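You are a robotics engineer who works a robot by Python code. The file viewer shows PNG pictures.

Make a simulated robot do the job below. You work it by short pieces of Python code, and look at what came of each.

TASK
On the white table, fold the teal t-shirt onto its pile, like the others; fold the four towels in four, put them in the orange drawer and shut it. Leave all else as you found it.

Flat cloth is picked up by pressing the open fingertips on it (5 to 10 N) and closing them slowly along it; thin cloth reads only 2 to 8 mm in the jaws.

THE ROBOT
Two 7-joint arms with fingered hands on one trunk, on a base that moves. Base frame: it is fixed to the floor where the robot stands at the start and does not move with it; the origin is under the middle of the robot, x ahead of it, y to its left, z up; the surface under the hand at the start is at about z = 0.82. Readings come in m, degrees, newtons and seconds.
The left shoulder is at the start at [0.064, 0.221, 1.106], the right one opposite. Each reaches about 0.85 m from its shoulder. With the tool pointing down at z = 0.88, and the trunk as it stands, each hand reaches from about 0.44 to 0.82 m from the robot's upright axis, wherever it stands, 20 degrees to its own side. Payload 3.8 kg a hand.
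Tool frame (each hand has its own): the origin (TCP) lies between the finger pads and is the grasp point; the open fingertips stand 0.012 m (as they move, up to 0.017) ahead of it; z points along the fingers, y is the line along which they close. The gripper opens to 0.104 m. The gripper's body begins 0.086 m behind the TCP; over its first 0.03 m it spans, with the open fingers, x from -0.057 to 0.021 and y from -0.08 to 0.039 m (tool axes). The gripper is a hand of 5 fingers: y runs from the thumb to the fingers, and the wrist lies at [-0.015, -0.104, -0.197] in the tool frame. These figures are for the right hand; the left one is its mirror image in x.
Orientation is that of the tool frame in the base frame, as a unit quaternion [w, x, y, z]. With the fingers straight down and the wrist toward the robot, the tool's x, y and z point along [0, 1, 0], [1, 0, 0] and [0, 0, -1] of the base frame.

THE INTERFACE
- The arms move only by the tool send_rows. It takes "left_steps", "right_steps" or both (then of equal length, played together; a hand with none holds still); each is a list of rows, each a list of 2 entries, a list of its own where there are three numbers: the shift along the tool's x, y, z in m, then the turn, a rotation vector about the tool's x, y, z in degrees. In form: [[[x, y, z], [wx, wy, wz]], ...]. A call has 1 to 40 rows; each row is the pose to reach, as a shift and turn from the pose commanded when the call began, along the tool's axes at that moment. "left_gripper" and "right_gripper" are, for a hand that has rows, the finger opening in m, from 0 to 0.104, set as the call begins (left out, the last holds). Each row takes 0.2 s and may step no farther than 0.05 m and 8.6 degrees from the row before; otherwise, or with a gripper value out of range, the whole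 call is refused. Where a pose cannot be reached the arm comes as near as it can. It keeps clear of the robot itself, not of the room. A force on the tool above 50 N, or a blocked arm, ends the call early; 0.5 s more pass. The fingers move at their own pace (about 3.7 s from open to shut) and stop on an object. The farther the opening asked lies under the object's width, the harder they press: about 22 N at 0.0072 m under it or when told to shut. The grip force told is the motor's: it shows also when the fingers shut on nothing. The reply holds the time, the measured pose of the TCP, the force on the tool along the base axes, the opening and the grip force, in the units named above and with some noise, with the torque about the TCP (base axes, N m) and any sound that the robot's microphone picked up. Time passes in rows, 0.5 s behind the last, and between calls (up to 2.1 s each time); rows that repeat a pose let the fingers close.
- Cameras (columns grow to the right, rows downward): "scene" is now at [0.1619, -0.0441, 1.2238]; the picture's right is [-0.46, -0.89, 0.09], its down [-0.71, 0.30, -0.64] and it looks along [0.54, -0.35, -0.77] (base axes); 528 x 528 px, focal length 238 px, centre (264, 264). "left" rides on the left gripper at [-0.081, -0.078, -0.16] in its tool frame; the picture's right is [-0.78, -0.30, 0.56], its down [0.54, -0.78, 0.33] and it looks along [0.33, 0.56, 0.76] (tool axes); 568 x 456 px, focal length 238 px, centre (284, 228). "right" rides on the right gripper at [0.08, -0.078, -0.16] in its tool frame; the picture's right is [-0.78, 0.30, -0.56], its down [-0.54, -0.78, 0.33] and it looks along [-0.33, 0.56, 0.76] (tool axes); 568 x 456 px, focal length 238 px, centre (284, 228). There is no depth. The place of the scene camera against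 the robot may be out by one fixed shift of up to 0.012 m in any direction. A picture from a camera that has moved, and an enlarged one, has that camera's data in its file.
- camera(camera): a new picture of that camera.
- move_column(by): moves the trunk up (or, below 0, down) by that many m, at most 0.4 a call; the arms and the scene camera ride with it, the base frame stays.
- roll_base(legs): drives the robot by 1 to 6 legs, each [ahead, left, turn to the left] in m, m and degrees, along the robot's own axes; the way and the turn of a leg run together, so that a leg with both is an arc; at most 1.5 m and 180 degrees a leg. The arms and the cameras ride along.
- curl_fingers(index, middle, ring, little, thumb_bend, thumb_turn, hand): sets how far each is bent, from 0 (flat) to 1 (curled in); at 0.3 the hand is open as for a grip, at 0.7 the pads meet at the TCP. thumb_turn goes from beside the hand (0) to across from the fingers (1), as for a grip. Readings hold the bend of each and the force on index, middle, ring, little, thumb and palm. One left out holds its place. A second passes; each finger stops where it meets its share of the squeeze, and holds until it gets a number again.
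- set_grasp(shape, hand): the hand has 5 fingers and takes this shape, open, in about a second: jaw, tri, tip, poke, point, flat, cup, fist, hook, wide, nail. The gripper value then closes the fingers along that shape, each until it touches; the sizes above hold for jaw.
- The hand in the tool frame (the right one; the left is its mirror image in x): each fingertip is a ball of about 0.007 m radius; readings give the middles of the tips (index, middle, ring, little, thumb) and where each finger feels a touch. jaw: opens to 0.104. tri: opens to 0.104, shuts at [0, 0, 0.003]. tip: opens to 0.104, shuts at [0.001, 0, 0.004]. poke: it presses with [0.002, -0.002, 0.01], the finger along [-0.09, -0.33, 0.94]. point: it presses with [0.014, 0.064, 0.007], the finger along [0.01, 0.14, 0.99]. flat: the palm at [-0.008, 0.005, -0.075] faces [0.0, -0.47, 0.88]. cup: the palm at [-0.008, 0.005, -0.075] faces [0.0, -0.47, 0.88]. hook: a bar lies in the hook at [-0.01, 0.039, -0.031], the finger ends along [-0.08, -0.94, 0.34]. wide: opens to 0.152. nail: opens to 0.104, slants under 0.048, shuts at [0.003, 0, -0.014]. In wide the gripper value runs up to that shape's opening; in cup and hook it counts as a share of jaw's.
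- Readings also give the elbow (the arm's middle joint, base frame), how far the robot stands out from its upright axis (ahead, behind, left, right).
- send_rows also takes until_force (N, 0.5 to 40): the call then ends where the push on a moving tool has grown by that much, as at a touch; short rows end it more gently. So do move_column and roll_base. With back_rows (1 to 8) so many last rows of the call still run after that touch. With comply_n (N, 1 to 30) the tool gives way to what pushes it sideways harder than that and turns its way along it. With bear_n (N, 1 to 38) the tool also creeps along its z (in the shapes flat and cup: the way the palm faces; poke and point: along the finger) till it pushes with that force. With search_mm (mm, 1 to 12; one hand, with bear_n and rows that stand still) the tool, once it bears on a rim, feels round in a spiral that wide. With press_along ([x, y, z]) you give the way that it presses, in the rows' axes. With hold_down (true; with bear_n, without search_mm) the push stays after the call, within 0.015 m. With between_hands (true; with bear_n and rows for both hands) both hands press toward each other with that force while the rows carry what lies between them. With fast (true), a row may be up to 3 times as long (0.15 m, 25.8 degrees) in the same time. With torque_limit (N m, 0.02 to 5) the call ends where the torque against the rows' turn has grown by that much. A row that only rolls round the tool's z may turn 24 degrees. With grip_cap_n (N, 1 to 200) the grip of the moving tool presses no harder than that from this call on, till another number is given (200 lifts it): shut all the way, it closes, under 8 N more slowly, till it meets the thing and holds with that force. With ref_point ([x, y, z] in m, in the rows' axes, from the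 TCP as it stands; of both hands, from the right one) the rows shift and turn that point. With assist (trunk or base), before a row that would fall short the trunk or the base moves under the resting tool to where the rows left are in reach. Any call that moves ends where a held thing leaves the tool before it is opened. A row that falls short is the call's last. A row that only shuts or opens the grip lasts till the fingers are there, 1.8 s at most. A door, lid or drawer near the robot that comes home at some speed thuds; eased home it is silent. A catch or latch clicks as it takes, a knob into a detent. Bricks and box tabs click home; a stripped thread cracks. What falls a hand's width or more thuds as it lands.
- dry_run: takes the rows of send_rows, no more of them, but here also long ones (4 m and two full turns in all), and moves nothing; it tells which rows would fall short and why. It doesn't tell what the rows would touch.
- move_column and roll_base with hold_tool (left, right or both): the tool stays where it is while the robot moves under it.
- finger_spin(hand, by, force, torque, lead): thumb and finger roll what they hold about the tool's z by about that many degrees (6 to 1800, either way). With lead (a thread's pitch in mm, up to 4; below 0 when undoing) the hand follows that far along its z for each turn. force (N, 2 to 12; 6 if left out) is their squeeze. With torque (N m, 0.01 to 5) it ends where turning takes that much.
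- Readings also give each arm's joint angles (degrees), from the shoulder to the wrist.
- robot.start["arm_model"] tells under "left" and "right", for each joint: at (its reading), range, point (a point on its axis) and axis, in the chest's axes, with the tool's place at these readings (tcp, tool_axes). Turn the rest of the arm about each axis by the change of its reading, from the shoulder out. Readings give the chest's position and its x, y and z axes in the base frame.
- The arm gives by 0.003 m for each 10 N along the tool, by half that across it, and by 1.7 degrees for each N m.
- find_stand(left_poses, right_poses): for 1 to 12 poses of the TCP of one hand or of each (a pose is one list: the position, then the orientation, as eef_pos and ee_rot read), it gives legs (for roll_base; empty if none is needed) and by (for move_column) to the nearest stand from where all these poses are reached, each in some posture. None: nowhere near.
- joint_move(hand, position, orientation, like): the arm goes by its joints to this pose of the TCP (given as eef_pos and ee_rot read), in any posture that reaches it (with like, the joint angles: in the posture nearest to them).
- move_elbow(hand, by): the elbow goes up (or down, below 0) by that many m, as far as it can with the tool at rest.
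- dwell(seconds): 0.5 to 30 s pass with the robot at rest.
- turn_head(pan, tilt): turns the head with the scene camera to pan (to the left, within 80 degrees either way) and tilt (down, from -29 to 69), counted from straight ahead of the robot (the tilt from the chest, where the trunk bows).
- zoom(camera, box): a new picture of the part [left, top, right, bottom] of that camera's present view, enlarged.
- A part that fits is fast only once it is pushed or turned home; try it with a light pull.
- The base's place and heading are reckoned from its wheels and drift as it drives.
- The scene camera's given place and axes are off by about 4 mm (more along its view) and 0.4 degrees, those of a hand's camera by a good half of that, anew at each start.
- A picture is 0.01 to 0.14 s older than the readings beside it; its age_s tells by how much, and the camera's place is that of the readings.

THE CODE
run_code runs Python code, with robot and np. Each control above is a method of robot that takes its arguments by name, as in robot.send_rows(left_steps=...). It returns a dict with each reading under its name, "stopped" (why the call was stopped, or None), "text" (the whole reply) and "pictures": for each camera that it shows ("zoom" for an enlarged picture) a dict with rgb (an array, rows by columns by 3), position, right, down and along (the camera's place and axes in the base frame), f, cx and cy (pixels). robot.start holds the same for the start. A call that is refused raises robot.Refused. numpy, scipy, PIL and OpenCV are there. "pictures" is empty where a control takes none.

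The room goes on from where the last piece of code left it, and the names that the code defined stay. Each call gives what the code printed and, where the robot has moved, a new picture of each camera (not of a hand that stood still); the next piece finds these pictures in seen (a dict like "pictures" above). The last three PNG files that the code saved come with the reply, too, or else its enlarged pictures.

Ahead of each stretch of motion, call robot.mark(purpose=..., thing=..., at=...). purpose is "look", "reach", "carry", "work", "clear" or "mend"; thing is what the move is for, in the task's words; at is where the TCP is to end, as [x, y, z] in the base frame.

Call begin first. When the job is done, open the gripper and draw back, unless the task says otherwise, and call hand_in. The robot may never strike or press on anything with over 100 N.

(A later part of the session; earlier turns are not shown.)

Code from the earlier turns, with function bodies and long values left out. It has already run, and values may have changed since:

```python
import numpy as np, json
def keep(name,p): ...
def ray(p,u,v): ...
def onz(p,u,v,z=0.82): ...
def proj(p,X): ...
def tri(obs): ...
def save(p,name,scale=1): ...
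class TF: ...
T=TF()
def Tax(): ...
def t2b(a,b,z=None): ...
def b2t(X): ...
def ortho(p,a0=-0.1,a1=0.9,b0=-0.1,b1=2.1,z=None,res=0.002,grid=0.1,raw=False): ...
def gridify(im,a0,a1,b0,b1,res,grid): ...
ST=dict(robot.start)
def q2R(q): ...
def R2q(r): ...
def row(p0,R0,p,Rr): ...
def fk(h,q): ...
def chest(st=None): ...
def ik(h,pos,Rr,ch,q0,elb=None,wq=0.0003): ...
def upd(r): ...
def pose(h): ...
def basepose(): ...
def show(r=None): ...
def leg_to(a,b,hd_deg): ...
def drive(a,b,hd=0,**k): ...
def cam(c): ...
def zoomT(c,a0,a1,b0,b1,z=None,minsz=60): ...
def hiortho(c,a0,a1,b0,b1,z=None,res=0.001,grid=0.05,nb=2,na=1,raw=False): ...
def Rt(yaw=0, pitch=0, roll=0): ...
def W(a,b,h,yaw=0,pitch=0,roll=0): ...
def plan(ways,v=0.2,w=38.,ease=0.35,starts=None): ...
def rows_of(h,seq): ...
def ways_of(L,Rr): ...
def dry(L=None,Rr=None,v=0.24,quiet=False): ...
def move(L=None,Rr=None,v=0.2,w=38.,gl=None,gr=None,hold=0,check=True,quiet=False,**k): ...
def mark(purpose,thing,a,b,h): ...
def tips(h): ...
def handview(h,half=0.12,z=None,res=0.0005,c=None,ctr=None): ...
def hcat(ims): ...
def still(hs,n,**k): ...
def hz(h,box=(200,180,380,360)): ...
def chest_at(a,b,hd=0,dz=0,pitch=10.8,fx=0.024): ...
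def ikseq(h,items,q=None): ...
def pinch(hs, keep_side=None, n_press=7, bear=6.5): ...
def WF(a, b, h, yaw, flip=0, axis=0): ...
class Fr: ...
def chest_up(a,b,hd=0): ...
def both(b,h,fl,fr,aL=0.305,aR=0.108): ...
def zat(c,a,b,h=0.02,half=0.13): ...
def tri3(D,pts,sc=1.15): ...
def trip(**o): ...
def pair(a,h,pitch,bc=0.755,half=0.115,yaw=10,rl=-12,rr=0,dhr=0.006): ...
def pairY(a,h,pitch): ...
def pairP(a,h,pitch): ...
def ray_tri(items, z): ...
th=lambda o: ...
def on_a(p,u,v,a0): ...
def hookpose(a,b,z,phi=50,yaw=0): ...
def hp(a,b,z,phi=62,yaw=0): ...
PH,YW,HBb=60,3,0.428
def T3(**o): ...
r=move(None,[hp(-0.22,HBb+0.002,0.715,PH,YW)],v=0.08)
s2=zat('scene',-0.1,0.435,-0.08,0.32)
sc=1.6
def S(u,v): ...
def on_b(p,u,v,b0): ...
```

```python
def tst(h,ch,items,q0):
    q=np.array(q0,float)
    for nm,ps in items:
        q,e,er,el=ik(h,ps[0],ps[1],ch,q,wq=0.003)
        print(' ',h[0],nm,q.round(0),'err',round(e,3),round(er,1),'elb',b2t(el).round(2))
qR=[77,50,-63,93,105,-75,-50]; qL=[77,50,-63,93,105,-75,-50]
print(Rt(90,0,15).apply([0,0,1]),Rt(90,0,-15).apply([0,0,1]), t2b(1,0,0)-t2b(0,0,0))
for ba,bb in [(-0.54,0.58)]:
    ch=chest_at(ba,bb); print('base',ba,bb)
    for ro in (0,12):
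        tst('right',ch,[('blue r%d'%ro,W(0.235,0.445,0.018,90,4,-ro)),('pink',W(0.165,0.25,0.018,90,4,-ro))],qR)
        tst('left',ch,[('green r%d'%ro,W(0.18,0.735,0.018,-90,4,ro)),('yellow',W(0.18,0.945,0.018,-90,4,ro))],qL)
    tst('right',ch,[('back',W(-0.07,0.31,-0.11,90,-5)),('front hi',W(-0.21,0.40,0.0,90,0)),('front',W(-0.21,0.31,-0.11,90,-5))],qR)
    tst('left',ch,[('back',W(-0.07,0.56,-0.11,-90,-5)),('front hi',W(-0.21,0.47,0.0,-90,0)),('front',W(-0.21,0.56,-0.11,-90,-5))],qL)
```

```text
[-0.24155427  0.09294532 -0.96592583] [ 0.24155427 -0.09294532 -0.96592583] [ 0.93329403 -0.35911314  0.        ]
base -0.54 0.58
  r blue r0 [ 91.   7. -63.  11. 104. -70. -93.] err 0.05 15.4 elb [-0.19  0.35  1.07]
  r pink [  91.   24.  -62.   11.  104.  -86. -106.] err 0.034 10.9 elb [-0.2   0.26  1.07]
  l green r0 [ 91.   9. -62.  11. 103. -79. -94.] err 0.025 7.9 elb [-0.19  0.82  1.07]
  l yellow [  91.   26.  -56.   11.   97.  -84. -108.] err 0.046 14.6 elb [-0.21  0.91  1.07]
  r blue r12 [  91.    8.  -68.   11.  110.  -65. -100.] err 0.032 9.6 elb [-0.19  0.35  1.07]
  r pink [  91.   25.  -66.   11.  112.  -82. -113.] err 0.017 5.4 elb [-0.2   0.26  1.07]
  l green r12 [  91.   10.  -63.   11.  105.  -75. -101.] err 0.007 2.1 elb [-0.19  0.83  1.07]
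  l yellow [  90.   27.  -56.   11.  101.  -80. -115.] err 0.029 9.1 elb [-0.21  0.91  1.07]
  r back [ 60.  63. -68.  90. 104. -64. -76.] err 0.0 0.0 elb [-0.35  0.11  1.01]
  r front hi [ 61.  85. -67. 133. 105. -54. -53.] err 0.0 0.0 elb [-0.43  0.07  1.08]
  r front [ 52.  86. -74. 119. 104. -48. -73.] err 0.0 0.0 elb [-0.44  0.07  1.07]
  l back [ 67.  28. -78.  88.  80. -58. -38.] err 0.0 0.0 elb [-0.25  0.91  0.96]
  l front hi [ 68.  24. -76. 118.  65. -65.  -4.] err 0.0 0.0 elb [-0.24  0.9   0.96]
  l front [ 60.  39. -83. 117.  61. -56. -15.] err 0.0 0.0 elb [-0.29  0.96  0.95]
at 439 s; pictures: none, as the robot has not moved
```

```python
for ba,bb in [(-0.455,0.60)]:
    ch=chest_at(ba,bb); print('base',ba,bb)
    for yw,ro in ((90,0),(82,8),(75,8)):
        print(yw,ro)
        tst('right',ch,[('blue',W(0.235,0.455,0.018,yw,4,-ro)),('blue up',W(0.19,0.47,0.16,yw,4,-ro)),('pink',W(0.165,0.26,0.018,yw,4,-ro))],qR)
        tst('left',ch,[('green',W(0.18,0.745,0.018,-yw,4,ro)),('yellow',W(0.18,0.955,0.018,-yw,4,ro)),('yellow up',W(0.16,0.92,0.16,-yw,4,ro))],qL)
    tst('right',ch,[('hi',W(-0.11,0.40,0.16,88,0)),('mid',W(-0.11,0.40,0.0,88,0)),('lo',W(-0.11,0.30,-0.11,88,-5))],qR)
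    tst('left',ch,[('hi',W(-0.11,0.47,0.16,-88,0)),('mid',W(-0.11,0.47,0.0,-88,0)),('lo',W(-0.11,0.57,-0.11,-88,-5))],qL)
```

```text
base -0.455 0.6
90 0
  r blue [ 91.   9. -64.  11. 106. -82. -93.] err 0.011 3.6 elb [-0.1   0.36  1.07]
  r blue up [ 97.  22. -63.  41. 107. -91. -69.] err 0.0 0.0 elb [-0.11  0.29  1.1 ]
  r pink [  90.   28.  -64.   12.  107.  -97. -106.] err 0.001 0.2 elb [-0.12  0.26  1.07]
  l green [ 83.  26. -64.  46. 106. -81. -77.] err 0.0 0.0 elb [-0.13  0.93  1.03]
  l yellow [  90.   28.  -61.   11.  103.  -96. -108.] err 0.009 2.9 elb [-0.12  0.94  1.07]
  l yellow up [  97.   37.  -59.   34.  106. -104.  -86.] err 0.0 0.0 elb [-0.14  0.97  1.11]
82 8
  r blue [ 84.  22. -64.  39. 103. -70. -78.] err 0.0 0.0 elb [-0.12  0.29  1.04]
  r blue up [ 92.  33. -62.  64. 102. -77. -57.] err 0.0 0.0 elb [-0.13  0.24  1.08]
  r pink [ 77.  49. -58.  52. 110. -79. -89.] err 0.0 0.0 elb [-0.19  0.18  1.03]
  l green [ 78.  37. -64.  67. 101. -66. -65.] err 0.0 0.0 elb [-0.16  0.98  1.02]
  l yellow [ 80.  43. -58.  40. 108. -83. -94.] err 0.0 0.0 elb [-0.17  1.    1.04]
  l yellow up [ 89.  50. -56.  59. 108. -89. -75.] err 0.0 0.0 elb [-0.19  1.03  1.08]
75 8
  r blue [ 83.  27. -65.  48. 100. -65. -67.] err 0.0 0.0 elb [-0.13  0.27  1.03]
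  r blue up [ 92.  36. -63.  70.  99. -73. -48.] err 0.0 0.0 elb [-0.14  0.23  1.08]
  r pink [ 75.  52. -58.  59. 109. -73. -81.] err 0.0 0.0 elb [-0.21  0.16  1.03]
  l green [ 77.  39. -64.  72.  97. -61. -56.] err 0.0 0.0 elb [-0.17  0.99  1.02]
  l yellow [ 77.  48. -57.  49. 108. -77. -85.] err 0.0 0.0 elb [-0.19  1.02  1.03]
  l yellow up [ 87.  53. -55.  65. 107. -84. -67.] err 0.0 0.0 elb [-0.2   1.04  1.08]
  r hi [ 81.  86. -56. 131. 124. -74. -44.] err 0.0 0.0 elb [-0.35  0.09  1.11]
  r mid [ 66.  86. -71. 130. 108. -54. -56.] err 0.0 0.0 elb [-0.35  0.09  1.09]
  r lo [ 57.  87. -79. 114. 109. -49. -78.] err 0.0 0.0 elb [-0.36  0.09  1.08]
  l hi [ 91.  18. -69. 114.  84. -73.   6.] err 0.0 0.0 elb [-0.11  0.88  1.07]
  l mid [ 76.  22. -83. 113.  68. -59.   1.] err 0.0 0.0 elb [-0.13  0.9   0.99]
  l lo [ 69.  37. -91. 114.  64. -51. -10.] err 0.0 0.0 elb [-0.18  0.97  0.97]
at 439 s; pictures: none, as the robot has not moved
```

```python
robot.mark(purpose='work',thing='orange drawer',at=[round(float(x),3) for x in hp(-0.25,HBb,0.715,PH,YW)[0]])
r=move(None,[hp(-0.25,HBb+0.001,0.715,PH,YW)],v=0.05,quiet=True); print(ST['right_force'],tips('right')[1])
Rw=[hp(-0.2465,HBb,0.718,PH,YW),hp(-0.247,HBb,0.745,PH,YW),hp(-0.262,HBb,0.79,PH-6,YW)]
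print(dry(None,Rw))
robot.mark(purpose='clear',thing='orange drawer',at=[round(float(x),3) for x in Rw[-1][0]])
r=move(None,Rw,v=0.06)
print(tips('right').round(4))
```

```text
[8.9, -9.7, 3.2] [-0.25183774  0.4278904   0.71483932]
DRY 4 every row is in reach
True
L T [-0.2018  0.9176  0.9702] F [-0.6, 0.4, 0.8] open 0.0389 grip 0.1 [0.0, 0.0, 0.0, 0.0, 0.1, 0.0] elb [-0.59  1.11  1.11] q [87, 86, -65, 118, 83, -66, 19]
R T [-0.2842  0.4423  0.7525] F [-0.1, 0.0, -0.1] open 0.0355 grip 0.0 [0.0, 0.0, 0.1, 0.0, 0.0, 0.0] elb [-0.67  0.16  0.91] q [-5, 51, -48, 123, -86, -58, 112]
base T [-0.696  0.595] hd -0.2 chest [-0.675  0.596  1.111] pitch 11.0 travel [-0.186, 0.27] t 442.7
[[-0.2794  0.452   0.7892]
 [-0.2708  0.4327  0.7885]
 [-0.2781  0.415   0.7874]
 [-0.2639  0.3941  0.8179]
 [-0.294   0.4915  0.8156]]
at 443 s; pictures: scene, right
```

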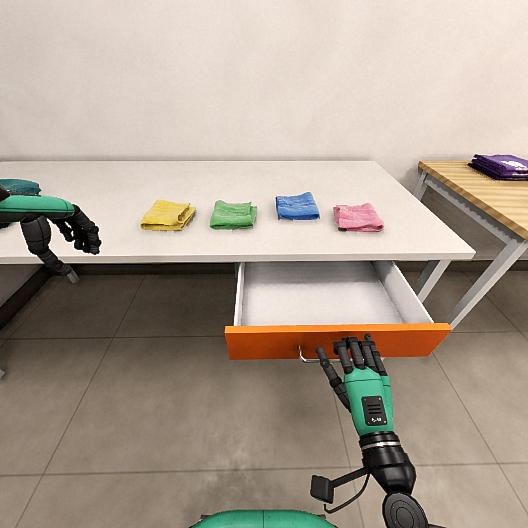

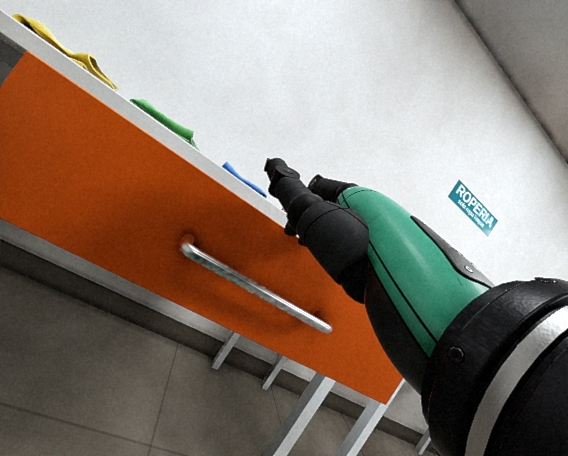

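```python
Rw=[hp(-0.265,HBb,0.86,38,14),W(-0.19,0.41,0.11,45,14,-4),W(-0.08,0.39,0.14,82,4,-8)]
Lw=[W(-0.19,0.90,0.15,-25,1,1),W(-0.16,0.86,0.15,-50,3,4),W(-0.11,0.82,0.14,-82,4,8)]
print(dry(Lw,Rw))
```

```text
DRY 14 right hand would fall short: row 4, 5, 6, 7, 8 (row 4: joint 4 at its end (1 is at the shoulder); short by 0.026 m and 7.0 degrees; another posture of the arm reaches the last pose; with assist the robot looks for a place from which the rows are in reach)
False
at 443 s; pictures: scene
```

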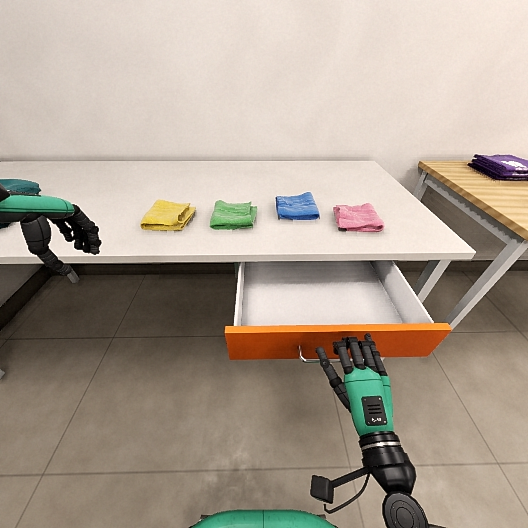

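```python
Rw=[hp(-0.25,HBb,0.84,47,5),hp(-0.16,0.42,0.875,32,18),W(-0.10,0.40,0.11,50,12,-4),W(-0.07,0.39,0.14,82,4,-8)]
Lw=[W(-0.195,0.91,0.15,-20,0,0),W(-0.18,0.89,0.15,-35,1,2),W(-0.15,0.86,0.15,-55,3,4),W(-0.11,0.82,0.14,-82,4,8)]
print(dry(Lw,Rw))
```

```text
DRY 14 every row is in reach
True
at 443 s; pictures: scene
```

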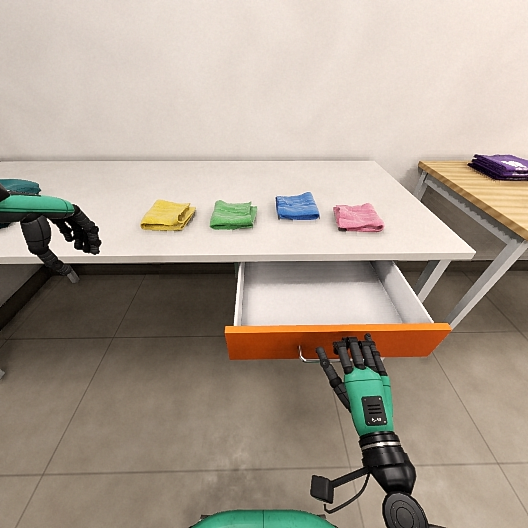

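```python
mark('reach','blue and green towels',0.235,0.45,0.03)
r=move(Lw,Rw,v=0.2,gl=0.055)
r=upd(robot.set_grasp(shape='jaw',hand='right')); print(ST['right_opening'],ST['right_bend'])
```

```text
L T [-0.1096  0.8209  0.9594] F [-0.4, 0.4, 0.7] open 0.0548 grip 0.1 [0.1, 0.0, 0.0, 0.1, 0.0, 0.1] elb [-0.44  1.04  1.07] q [87, 54, -62, 80, 110, -77, -60]
R T [-0.0688  0.3909  0.9589] F [-0.3, 0.1, 0.1] open 0.0355 grip 0.0 [0.0, 0.0, 0.0, 0.0, 0.0, 0.1] elb [-0.4   0.2   1.06] q [86, 41, -54, 67, 102, -82, -63]
base T [-0.696  0.595] hd -0.3 chest [-0.675  0.596  1.111] pitch 11.0 travel [-0.186, 0.27] t 446.6
0.0966 [0.3, 0.32, 0.33, 0.3, 0.32, 0.93]
at 448 s; pictures: scene, right, left
```

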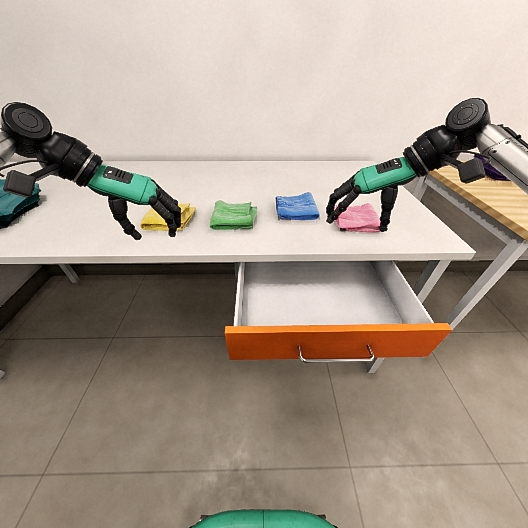

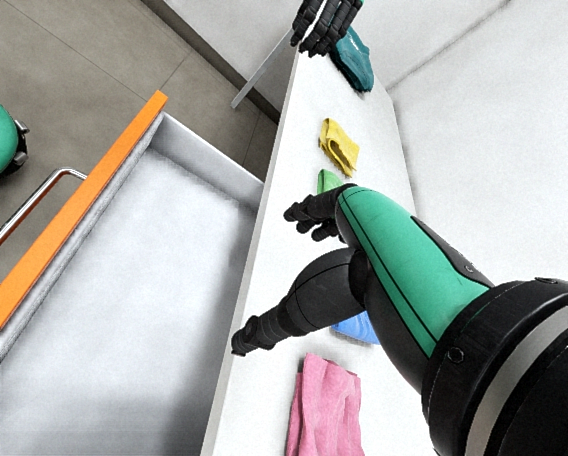

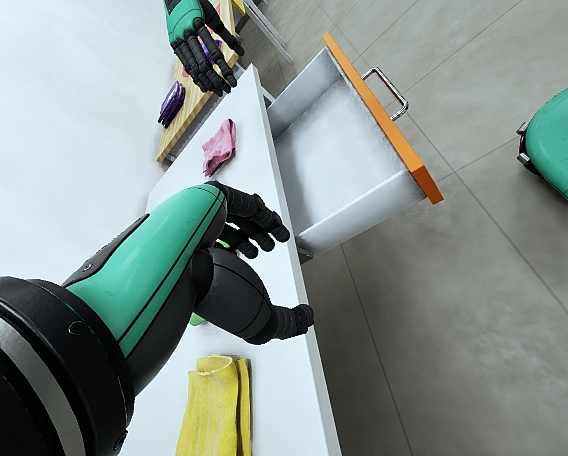

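```python
for c in ['scene','left','right']: cam(c)
D={'right':robot.zoom(camera='right',box=[100,70,280,214])['pictures']['zoom'],'left':robot.zoom(camera='left',box=[240,20,490,270])['pictures']['zoom']}
save(hcat([D[c]['rgb'] for c in D]),'z.png',1.6)
print('inner FL top',trip(right=(162,112),left=(407,170)),'with scene',trip(right=(162,112),left=(407,170),scene=(238,326)))
print('handle L',trip(right=(61,168),left=(408,107)))
```

```text
inner FL top (array([-0.213,  0.654, -0.055]), [array([1. , 0.7]), array([ 1. , -0.7])]) with scene (array([-0.209,  0.654, -0.048]), [array([5., 0.]), array([-3.5, -1.5]), array([-0.2,  4.7])])
handle L (array([-0.267,  0.504, -0.096]), [array([2.3, 1.2]), array([ 1.1, -1.1])])
at 448 s; pictures: z.png
```

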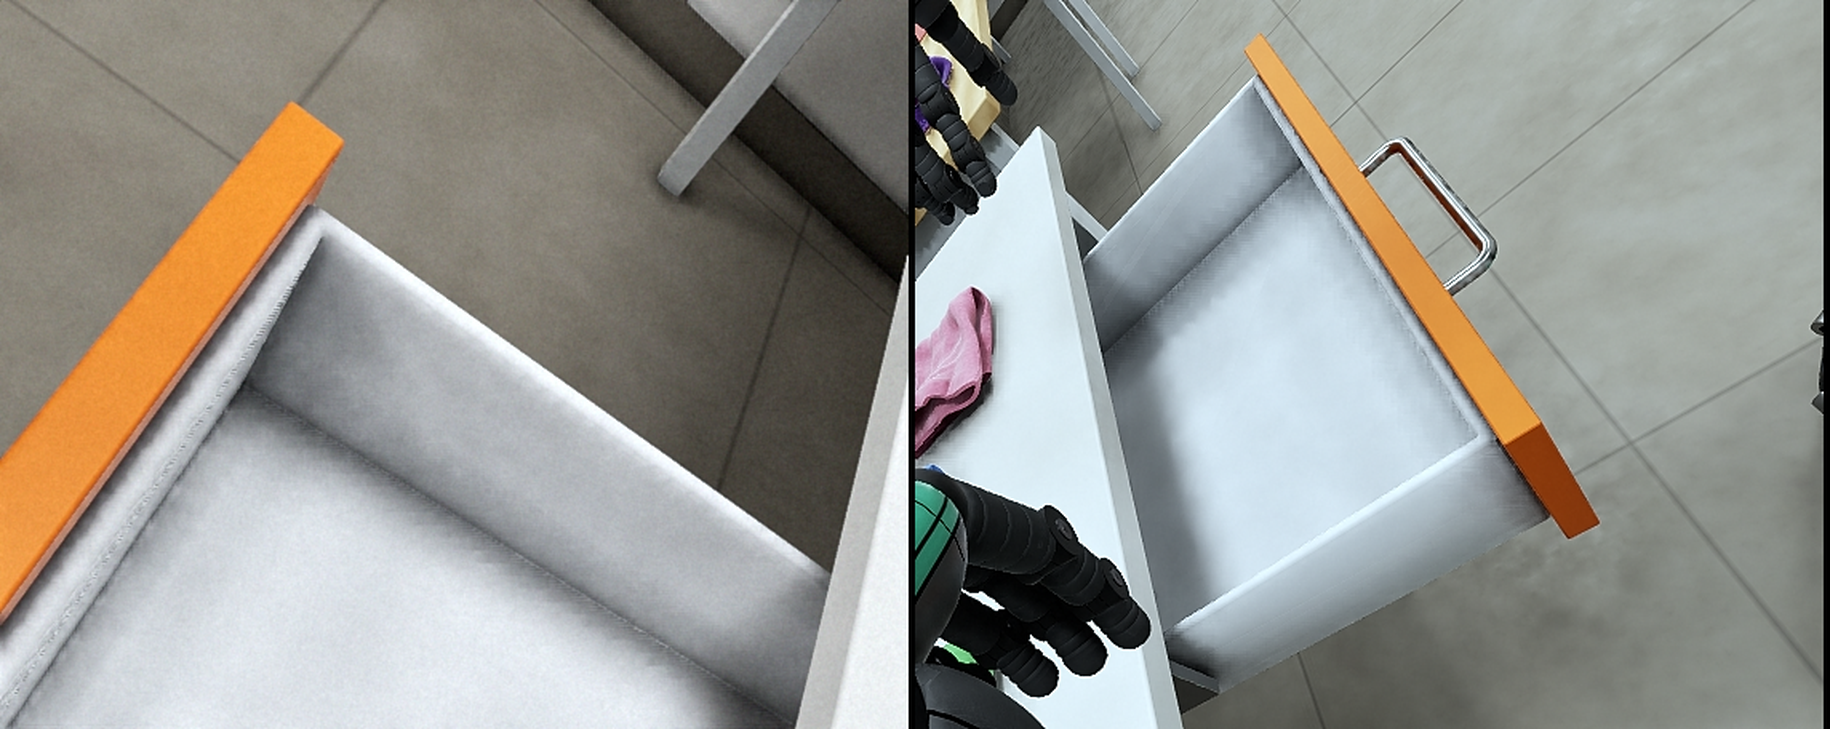

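```python
print('inner FL top',tri3(D,{'right':(322,237),'left':(1477,436)},1.6))
print('front top outer L',tri3(D,{'right':(291,102),'left':(1542,424)},1.6))
print('floor FL',on_b(D['right'],243/1.6,381/1.6,0.652).round(3),on_b(D['right'],700/1.6,672/1.6,0.652).round(3))
print('wall R top',b2t(onz(D['left'],1256/1.6-572,78/1.6,0.77)).round(3))
print('floor R',on_b(D['left'],1300/1.6-572,166/1.6,0.212).round(3))
mark('reach','blue and green towels',0.235,0.45,0.03)
r=drive(-0.46,0.60)
```

```text
inner FL top (array([-0.208,  0.648, -0.056]), [array([3.2, 2.1]), array([ 1.8, -1.2])])
front top outer L (array([-0.234,  0.673, -0.04 ]), [array([2.8, 2.2]), array([ 1.7, -1.3])])
floor FL [-0.211  0.652  0.673] [0.    0.652 0.671]
wall R top [-0.2    0.197  0.77 ]
floor R [-0.19   0.212  0.687]
L T [0.1265 0.8289 0.9607] F [-0.7, 0.4, 0.8] open 0.0548 grip 0.0 [0.0, 0.0, 0.0, 0.0, 0.1, 0.1] elb [-0.21  1.04  1.07] q [87, 53, -62, 80, 110, -77, -60]
R T [0.1692 0.3988 0.9596] F [-0.2, 0.0, 0.3] open 0.0995 grip 0.1 [0.1, 0.0, 0.0, 0.0, 0.0, 0.0] elb [-0.16  0.21  1.06] q [86, 41, -54, 67, 102, -82, -63]
base T [-0.463  0.604] hd 0.1 chest [-0.438  0.602  1.111] pitch 10.9 travel [-0.186, 0.27] t 450.4
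at 450 s; pictures: scene, right, left
```

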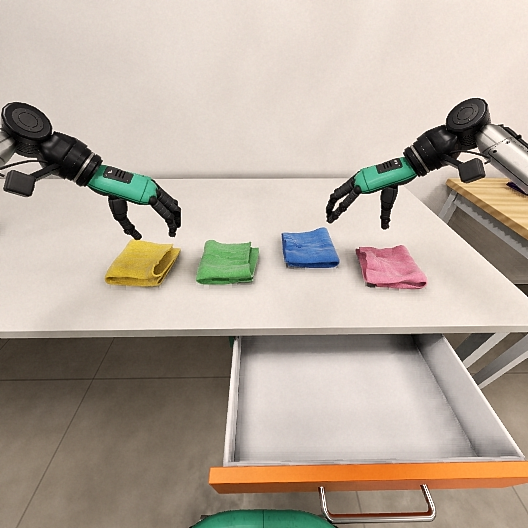

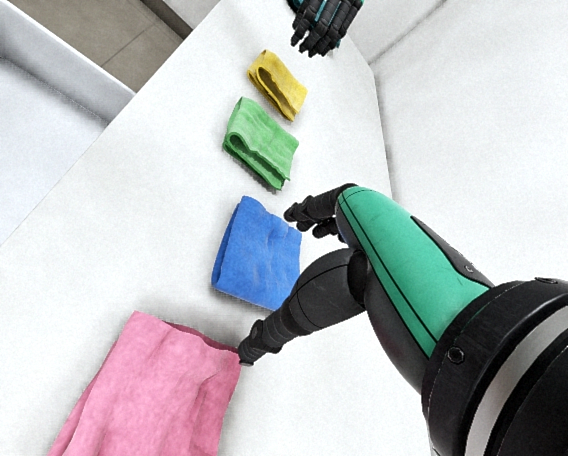

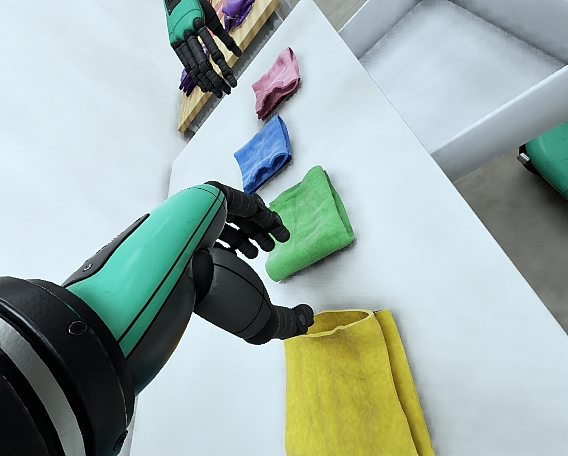

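```python
i1=hiortho('scene',0.05,0.37,0.15,1.05,z=0.835,res=0.0008,grid=0.05,nb=3)
i2=hiortho('right',0.05,0.37,0.15,1.05,z=0.835,res=0.0008,grid=0.05,nb=3)
i3=hiortho('left',0.05,0.37,0.15,1.05,z=0.835,res=0.0008,grid=0.05,nb=3)
save(np.vstack([i1,i2,i3]),'o1.png',1.1)
save(zat('scene',0.17,0.80,0.02,0.22),'z.png',1.6)
```

```text
at 450 s; pictures: o1.png, z.png
```

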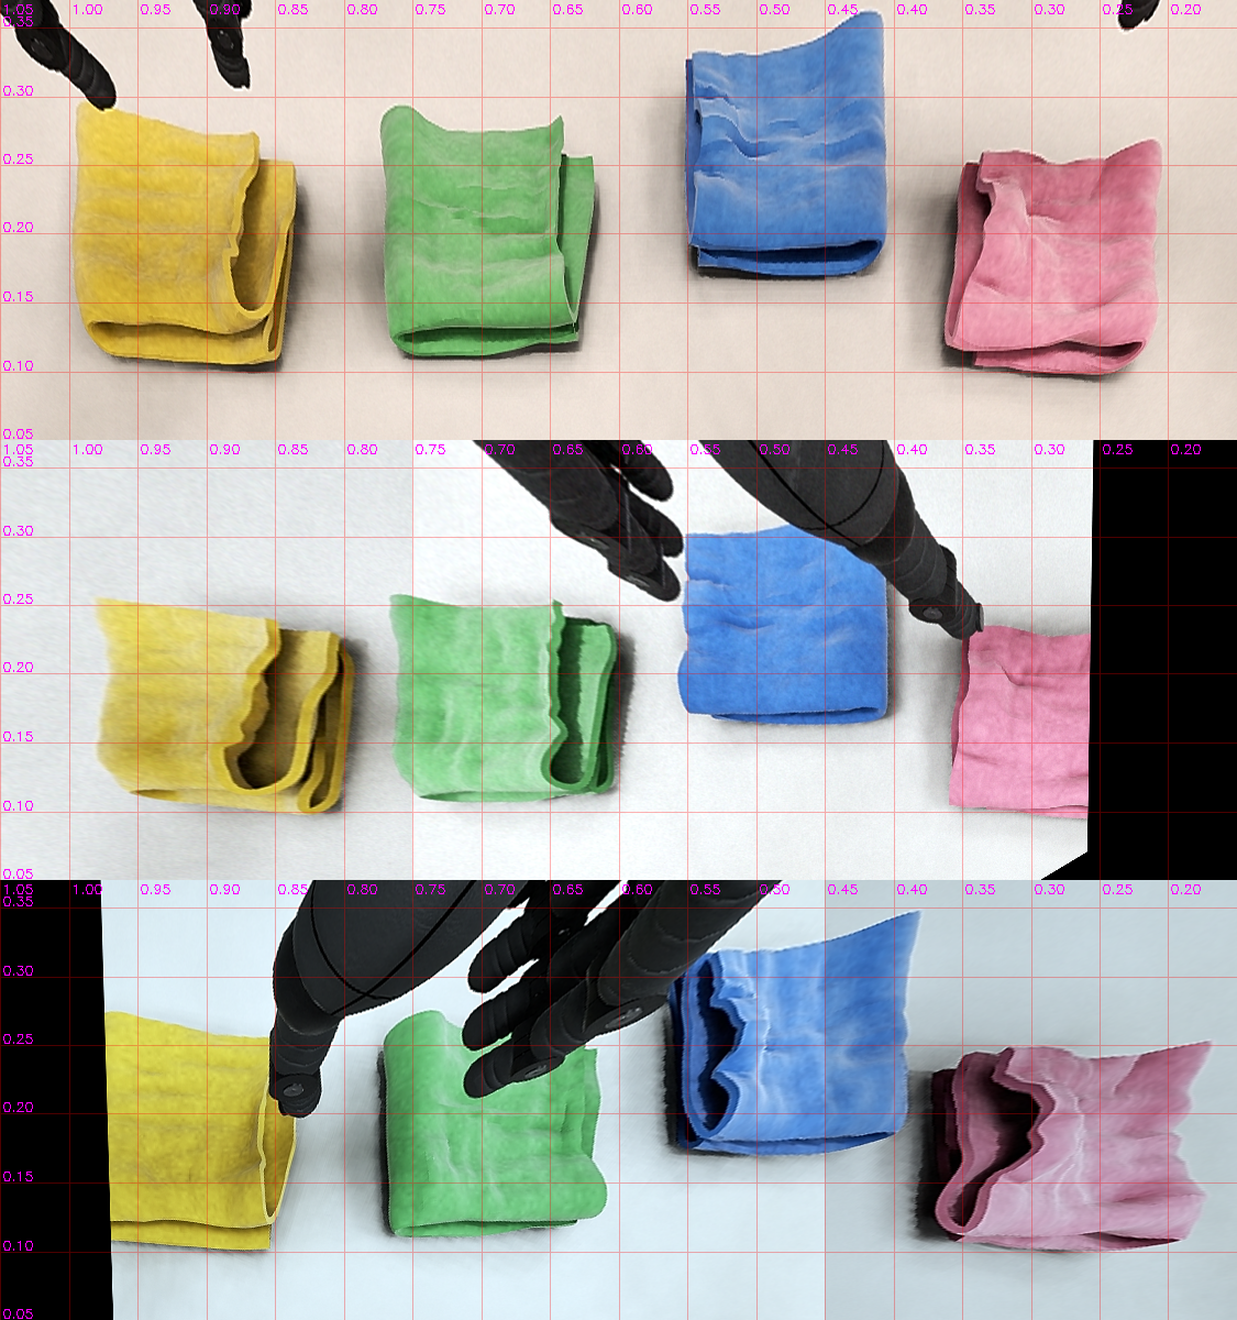

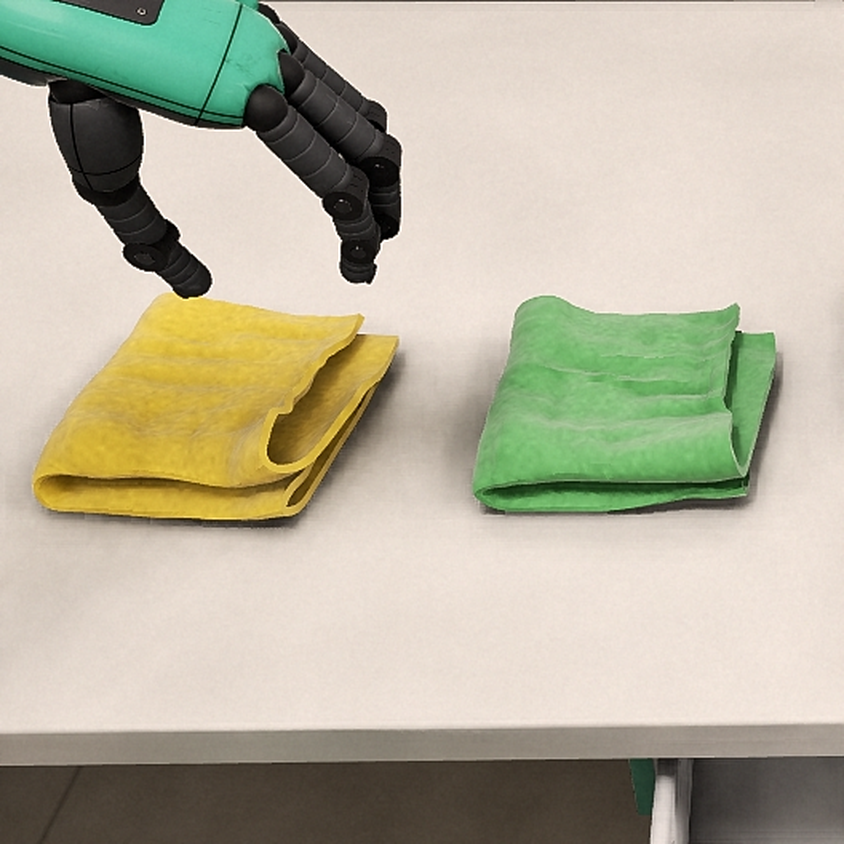

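```python
Lw=[W(0.16,0.775,0.095,-83,7,7),W(0.176,0.757,0.048,-84,8,6)]
Rw=[W(0.212,0.412,0.095,82,7,-8),W(0.231,0.419,0.048,82,8,-8)]
print(dry(Lw+[W(0.182,0.733,0.02,-84,8,6),W(0.18,0.70,0.14,-84,4,6)],Rw+[W(0.24,0.444,0.02,82,8,-8),W(0.22,0.47,0.14,82,4,-8)]))
r=move(Lw,Rw,v=0.07,gl=0.042,gr=0.042,hold=1)
print(tips('left').round(4)); print(tips('right').round(4))
save(np.vstack([hcat([handview(h,0.11,z=0.832),hz(h,(130,100,400,370))]) for h in ('left','right')]),'h.png',1)
```

```text
DRY 9 every row is in reach
True
L T [0.1772 0.7578 0.867 ] F [-0.6, 0.4, 0.7] open 0.0411 grip 0.1 [0.1, 0.0, 0.1, 0.0, 0.0, 0.0] elb [-0.16  0.98  1.03] q [81, 37, -63, 62, 108, -71, -70]
R T [0.2321 0.4196 0.8668] F [-0.3, 0.1, 0.1] open 0.0422 grip 0.1 [0.1, 0.1, 0.0, 0.0, 0.0, 0.0] elb [-0.13  0.28  1.04] q [84, 25, -53, 37, 100, -77, -82]
base T [-0.463  0.604] hd 0.1 chest [-0.436  0.602  1.111] pitch 11.0 travel [-0.186, 0.27] t 453.3
[[0.1751 0.7296 0.8662]
 [0.1919 0.7318 0.8687]
 [0.2083 0.7324 0.874 ]
 [0.2203 0.7339 0.8875]
 [0.1741 0.7863 0.8604]]
[[0.2307 0.4479 0.8657]
 [0.2475 0.4471 0.8679]
 [0.2628 0.4432 0.8743]
 [0.2766 0.4416 0.8892]
 [0.2271 0.3915 0.8602]]
at 453 s; pictures: scene, right, left, h.png
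```

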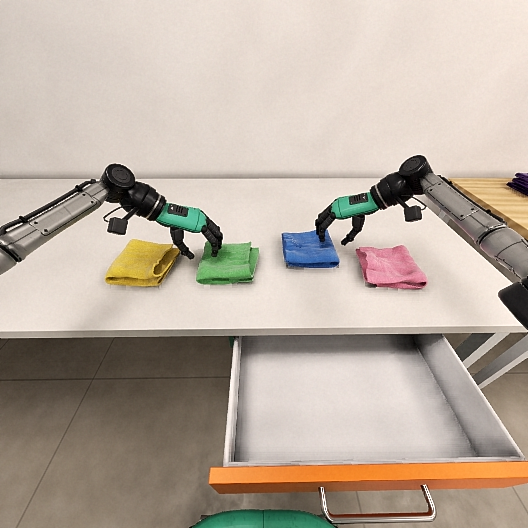

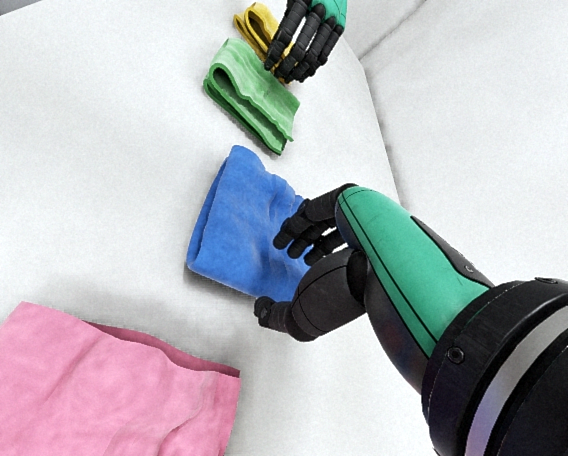

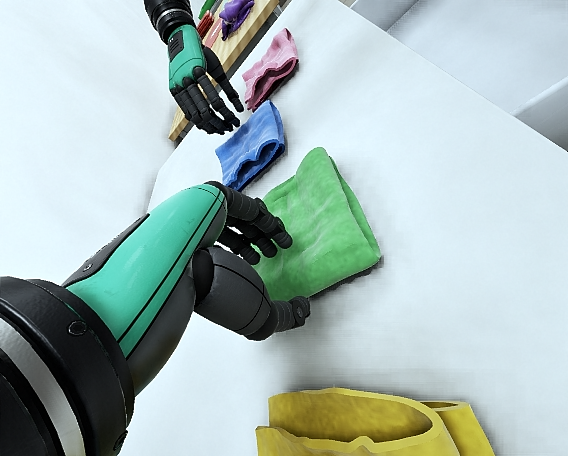

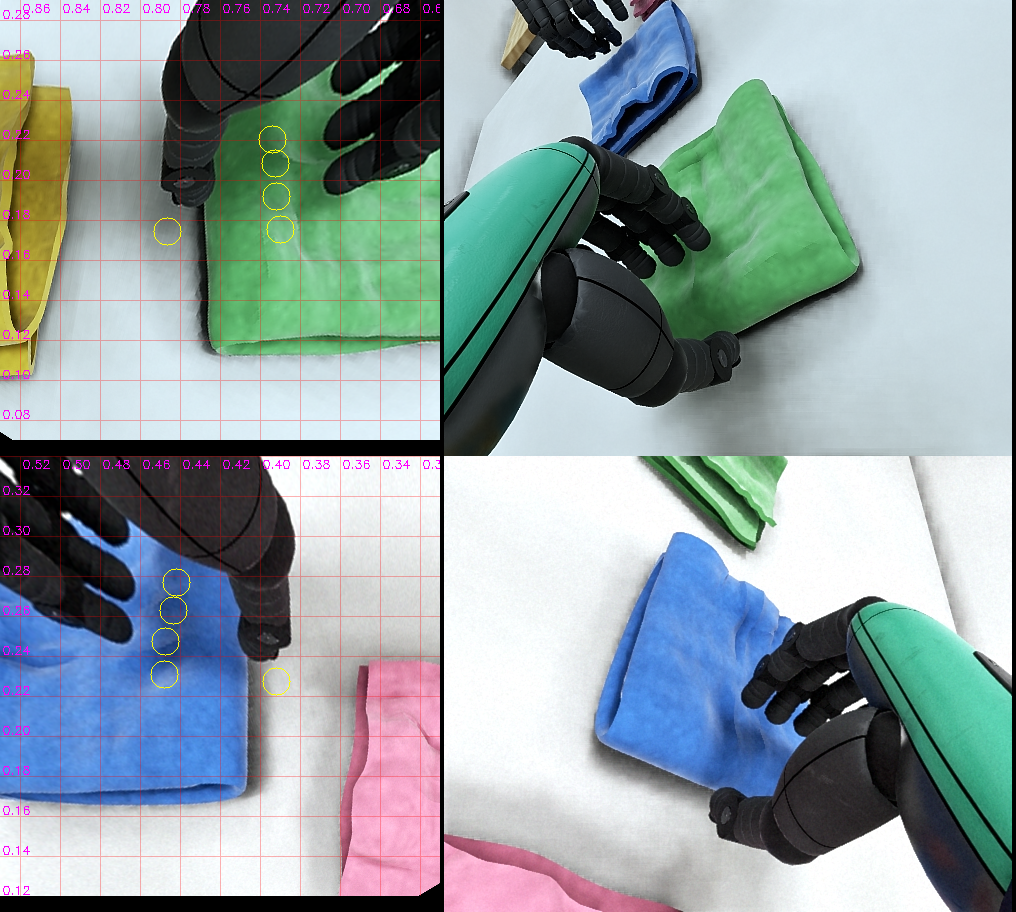

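```python
mark('reach','blue and green towels',0.24,0.444,0.02)
r=move([W(0.179,0.755,0.027,-84,10,6)],[W(0.235,0.421,0.027,82,10,-8)],v=0.05,quiet=True)
r=pinch(['left','right'],{'left':+1,'right':+1})
print(tips('left').round(4)); print(tips('right').round(4))
save(hcat([hz(h,(130,100,400,370)) for h in ('left','right')]),'h.png',1)
```

```text
left pressed at [0.1796 0.753  0.8378] [-0.6, 1.3, 4.3]
right pressed at [0.237  0.4231 0.8344] [-0.7, -1.2, 5.6]
L T [0.1825 0.7324 0.8419] F [1.2, 0.6, 6.4] open 0.0 grip 22.1 [0.1, 0.1, 0.0, 0.0, 0.0, 0.0] elb [-0.15  0.96  1.02] q [79, 33, -64, 59, 109, -67, -73]
R T [0.2405 0.4454 0.8382] F [0.0, 0.0, 6.8] open 0.0019 grip 22.1 [0.0, 0.1, 0.0, 0.1, 0.0, 0.0] elb [-0.12  0.31  1.03] q [83, 18, -51, 28, 100, -74, -87]
base T [-0.463  0.604] hd 0.1 chest [-0.438  0.602  1.111] pitch 11.0 travel [-0.186, 0.27] t 460.4
[[0.1738 0.7274 0.8386]
 [0.1936 0.7278 0.8388]
 [0.2109 0.7356 0.8436]
 [0.2226 0.738  0.8578]
 [0.1824 0.7466 0.8348]]
[[0.2372 0.4536 0.8356]
 [0.2502 0.4507 0.8356]
 [0.2682 0.4431 0.8421]
 [0.2795 0.4384 0.8559]
 [0.2414 0.4317 0.8332]]
at 460 s; pictures: scene, right, left, h.png
```

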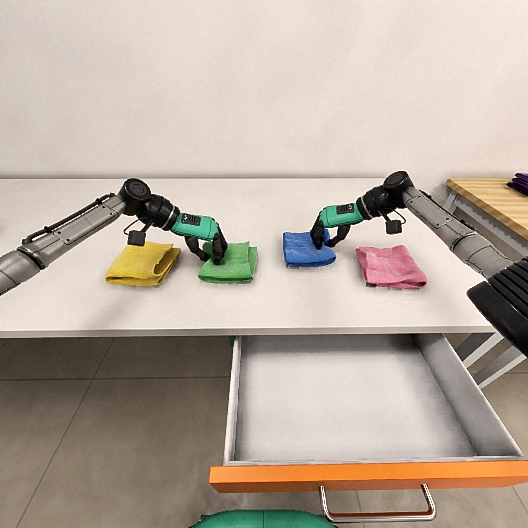

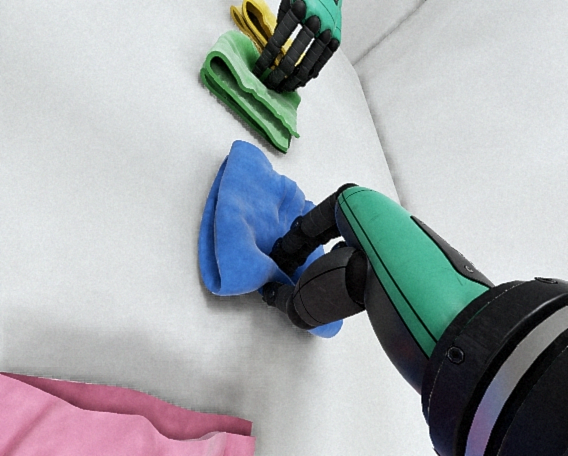

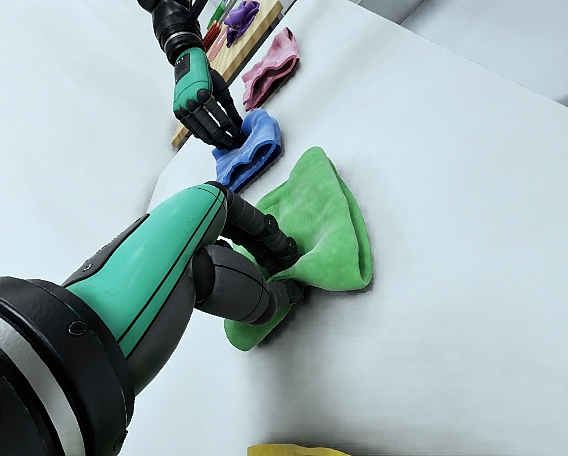

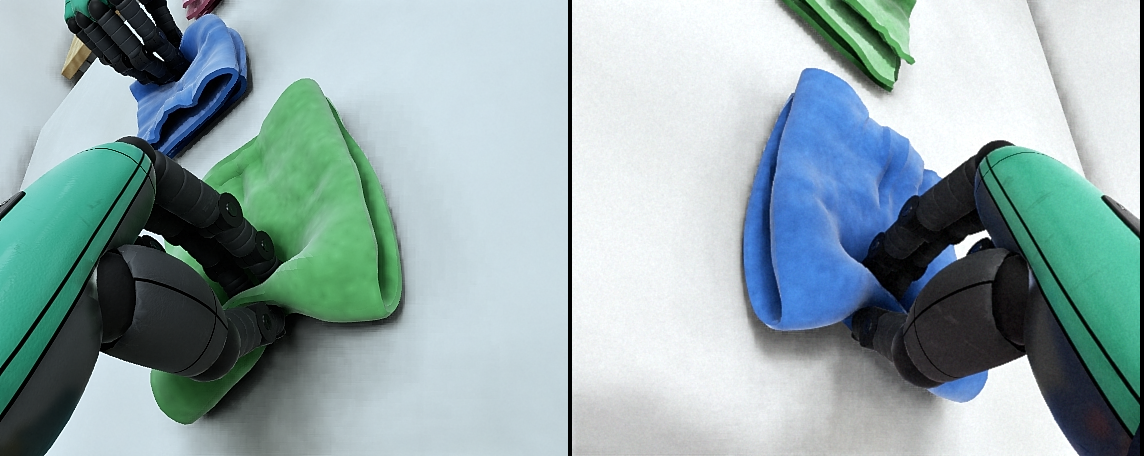

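```python
mark('carry','blue and green towels',0.12,0.44,0.15)
Lw=[W(0.182,0.725,0.07,-84,10,6),W(0.17,0.715,0.135,-84,10,5),W(0.11,0.72,0.15,-85,10,3)]
Rw=[W(0.238,0.452,0.07,82,10,-8),W(0.215,0.458,0.135,82,10,-6),W(0.12,0.44,0.15,84,10,-3)]
r=move(Lw,Rw,v=0.10,hold=1)
a=zat('scene',0.12,0.58,0.09,0.24); save(a,'z.png',1.6)
```

```text
L T [0.1108 0.7194 0.9665] F [-0.3, 0.4, 0.1] open 0.0 grip 21.7 [0.2, 0.0, 0.1, 0.1, 0.0, 0.0] elb [-0.17  1.01  1.06] q [86, 44, -61, 82, 111, -74, -52]
R T [0.1212 0.4389 0.9666] F [-0.1, -0.2, -0.4] open 0.0 grip 21.4 [0.0, 0.1, 0.0, 0.1, 0.1, 0.0] elb [-0.18  0.2   1.03] q [78, 43, -47, 79, 104, -83, -54]
base T [-0.463  0.604] hd 0.1 chest [-0.436  0.602  1.111] pitch 11.0 travel [-0.186, 0.27] t 463.5
at 464 s; pictures: scene, right, left, z.png
```

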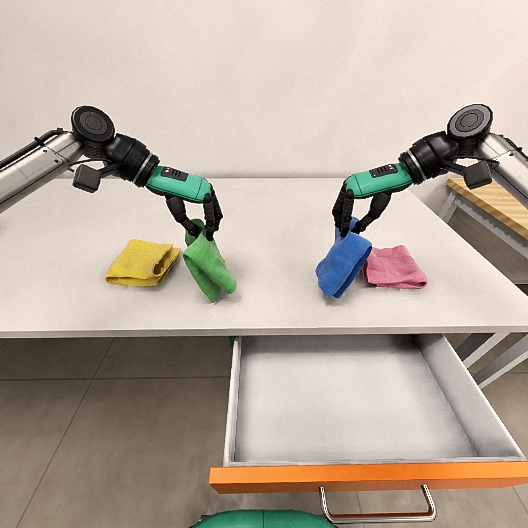

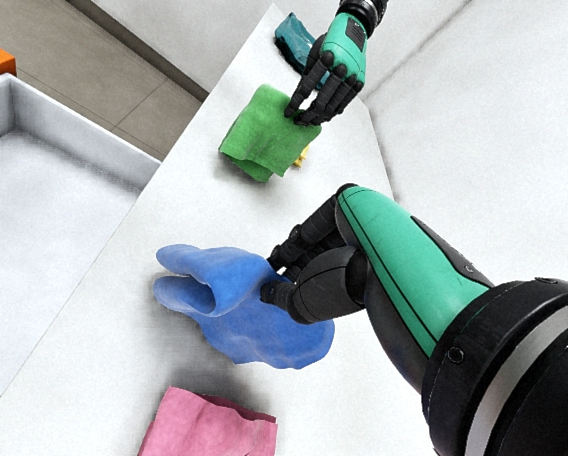

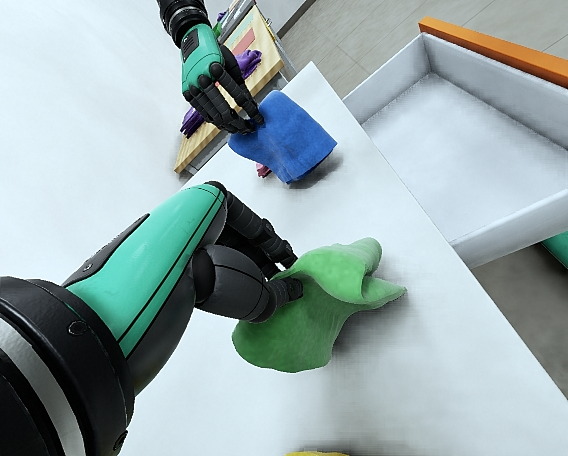

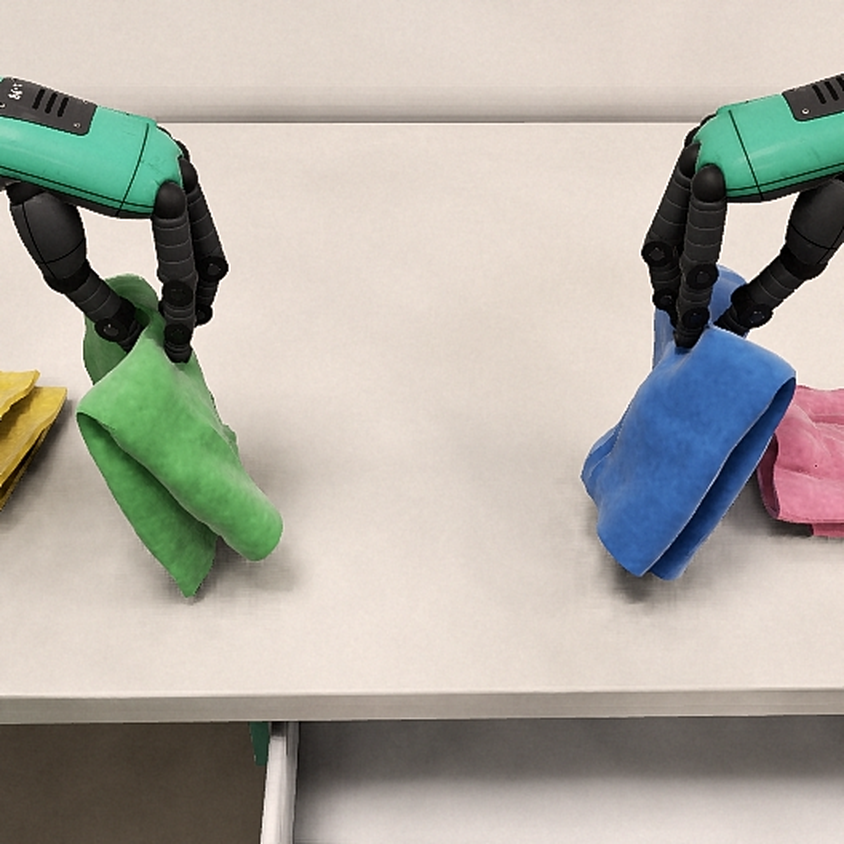

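```python
def Z(a,b,z,yaw=0,pitch=0,roll=0): return W(a,b,z-T.z,yaw,pitch,roll)
AD=-0.108
Rw=[Z(-0.06,0.41,0.965,88,10,0),Z(AD,0.402,0.92,89,10,0),Z(AD,0.40,0.84,89,10,0),Z(AD,0.39,0.79,89,10,0),Z(AD,0.365,0.752,89,10,0),Z(AD,0.337,0.722,89,10,0),Z(AD,0.318,0.706,89,10,0)]
print(dry(None,Rw))
mark('carry','blue towel',AD,0.318,-0.114)
r=move(None,Rw[:3],v=0.16)
a=zat('scene',-0.1,0.42,-0.06,0.24); save(a,'z.png',1.6)
```

```text
DRY 13 every row is in reach
True
L T [0.111  0.7193 0.9666] F [-0.2, 0.4, 0.7] open 0.0 grip 22.0 [0.1, 0.0, 0.0, 0.0, 0.0, 0.0] elb [-0.17  1.01  1.06] q [86, 44, -61, 82, 111, -74, -52]
R T [-0.1079  0.3999  0.839 ] F [0.1, -0.2, -0.2] open 0.0 grip 22.3 [0.0, 0.1, 0.2, 0.0, 0.2, 0.1] elb [-0.37  0.09  1.09] q [39, 89, -45, 126, 125, -53, -71]
base T [-0.463  0.604] hd 0.1 chest [-0.436  0.602  1.111] pitch 11.0 travel [-0.186, 0.27] t 467.8
at 468 s; pictures: scene, right, z.png
```

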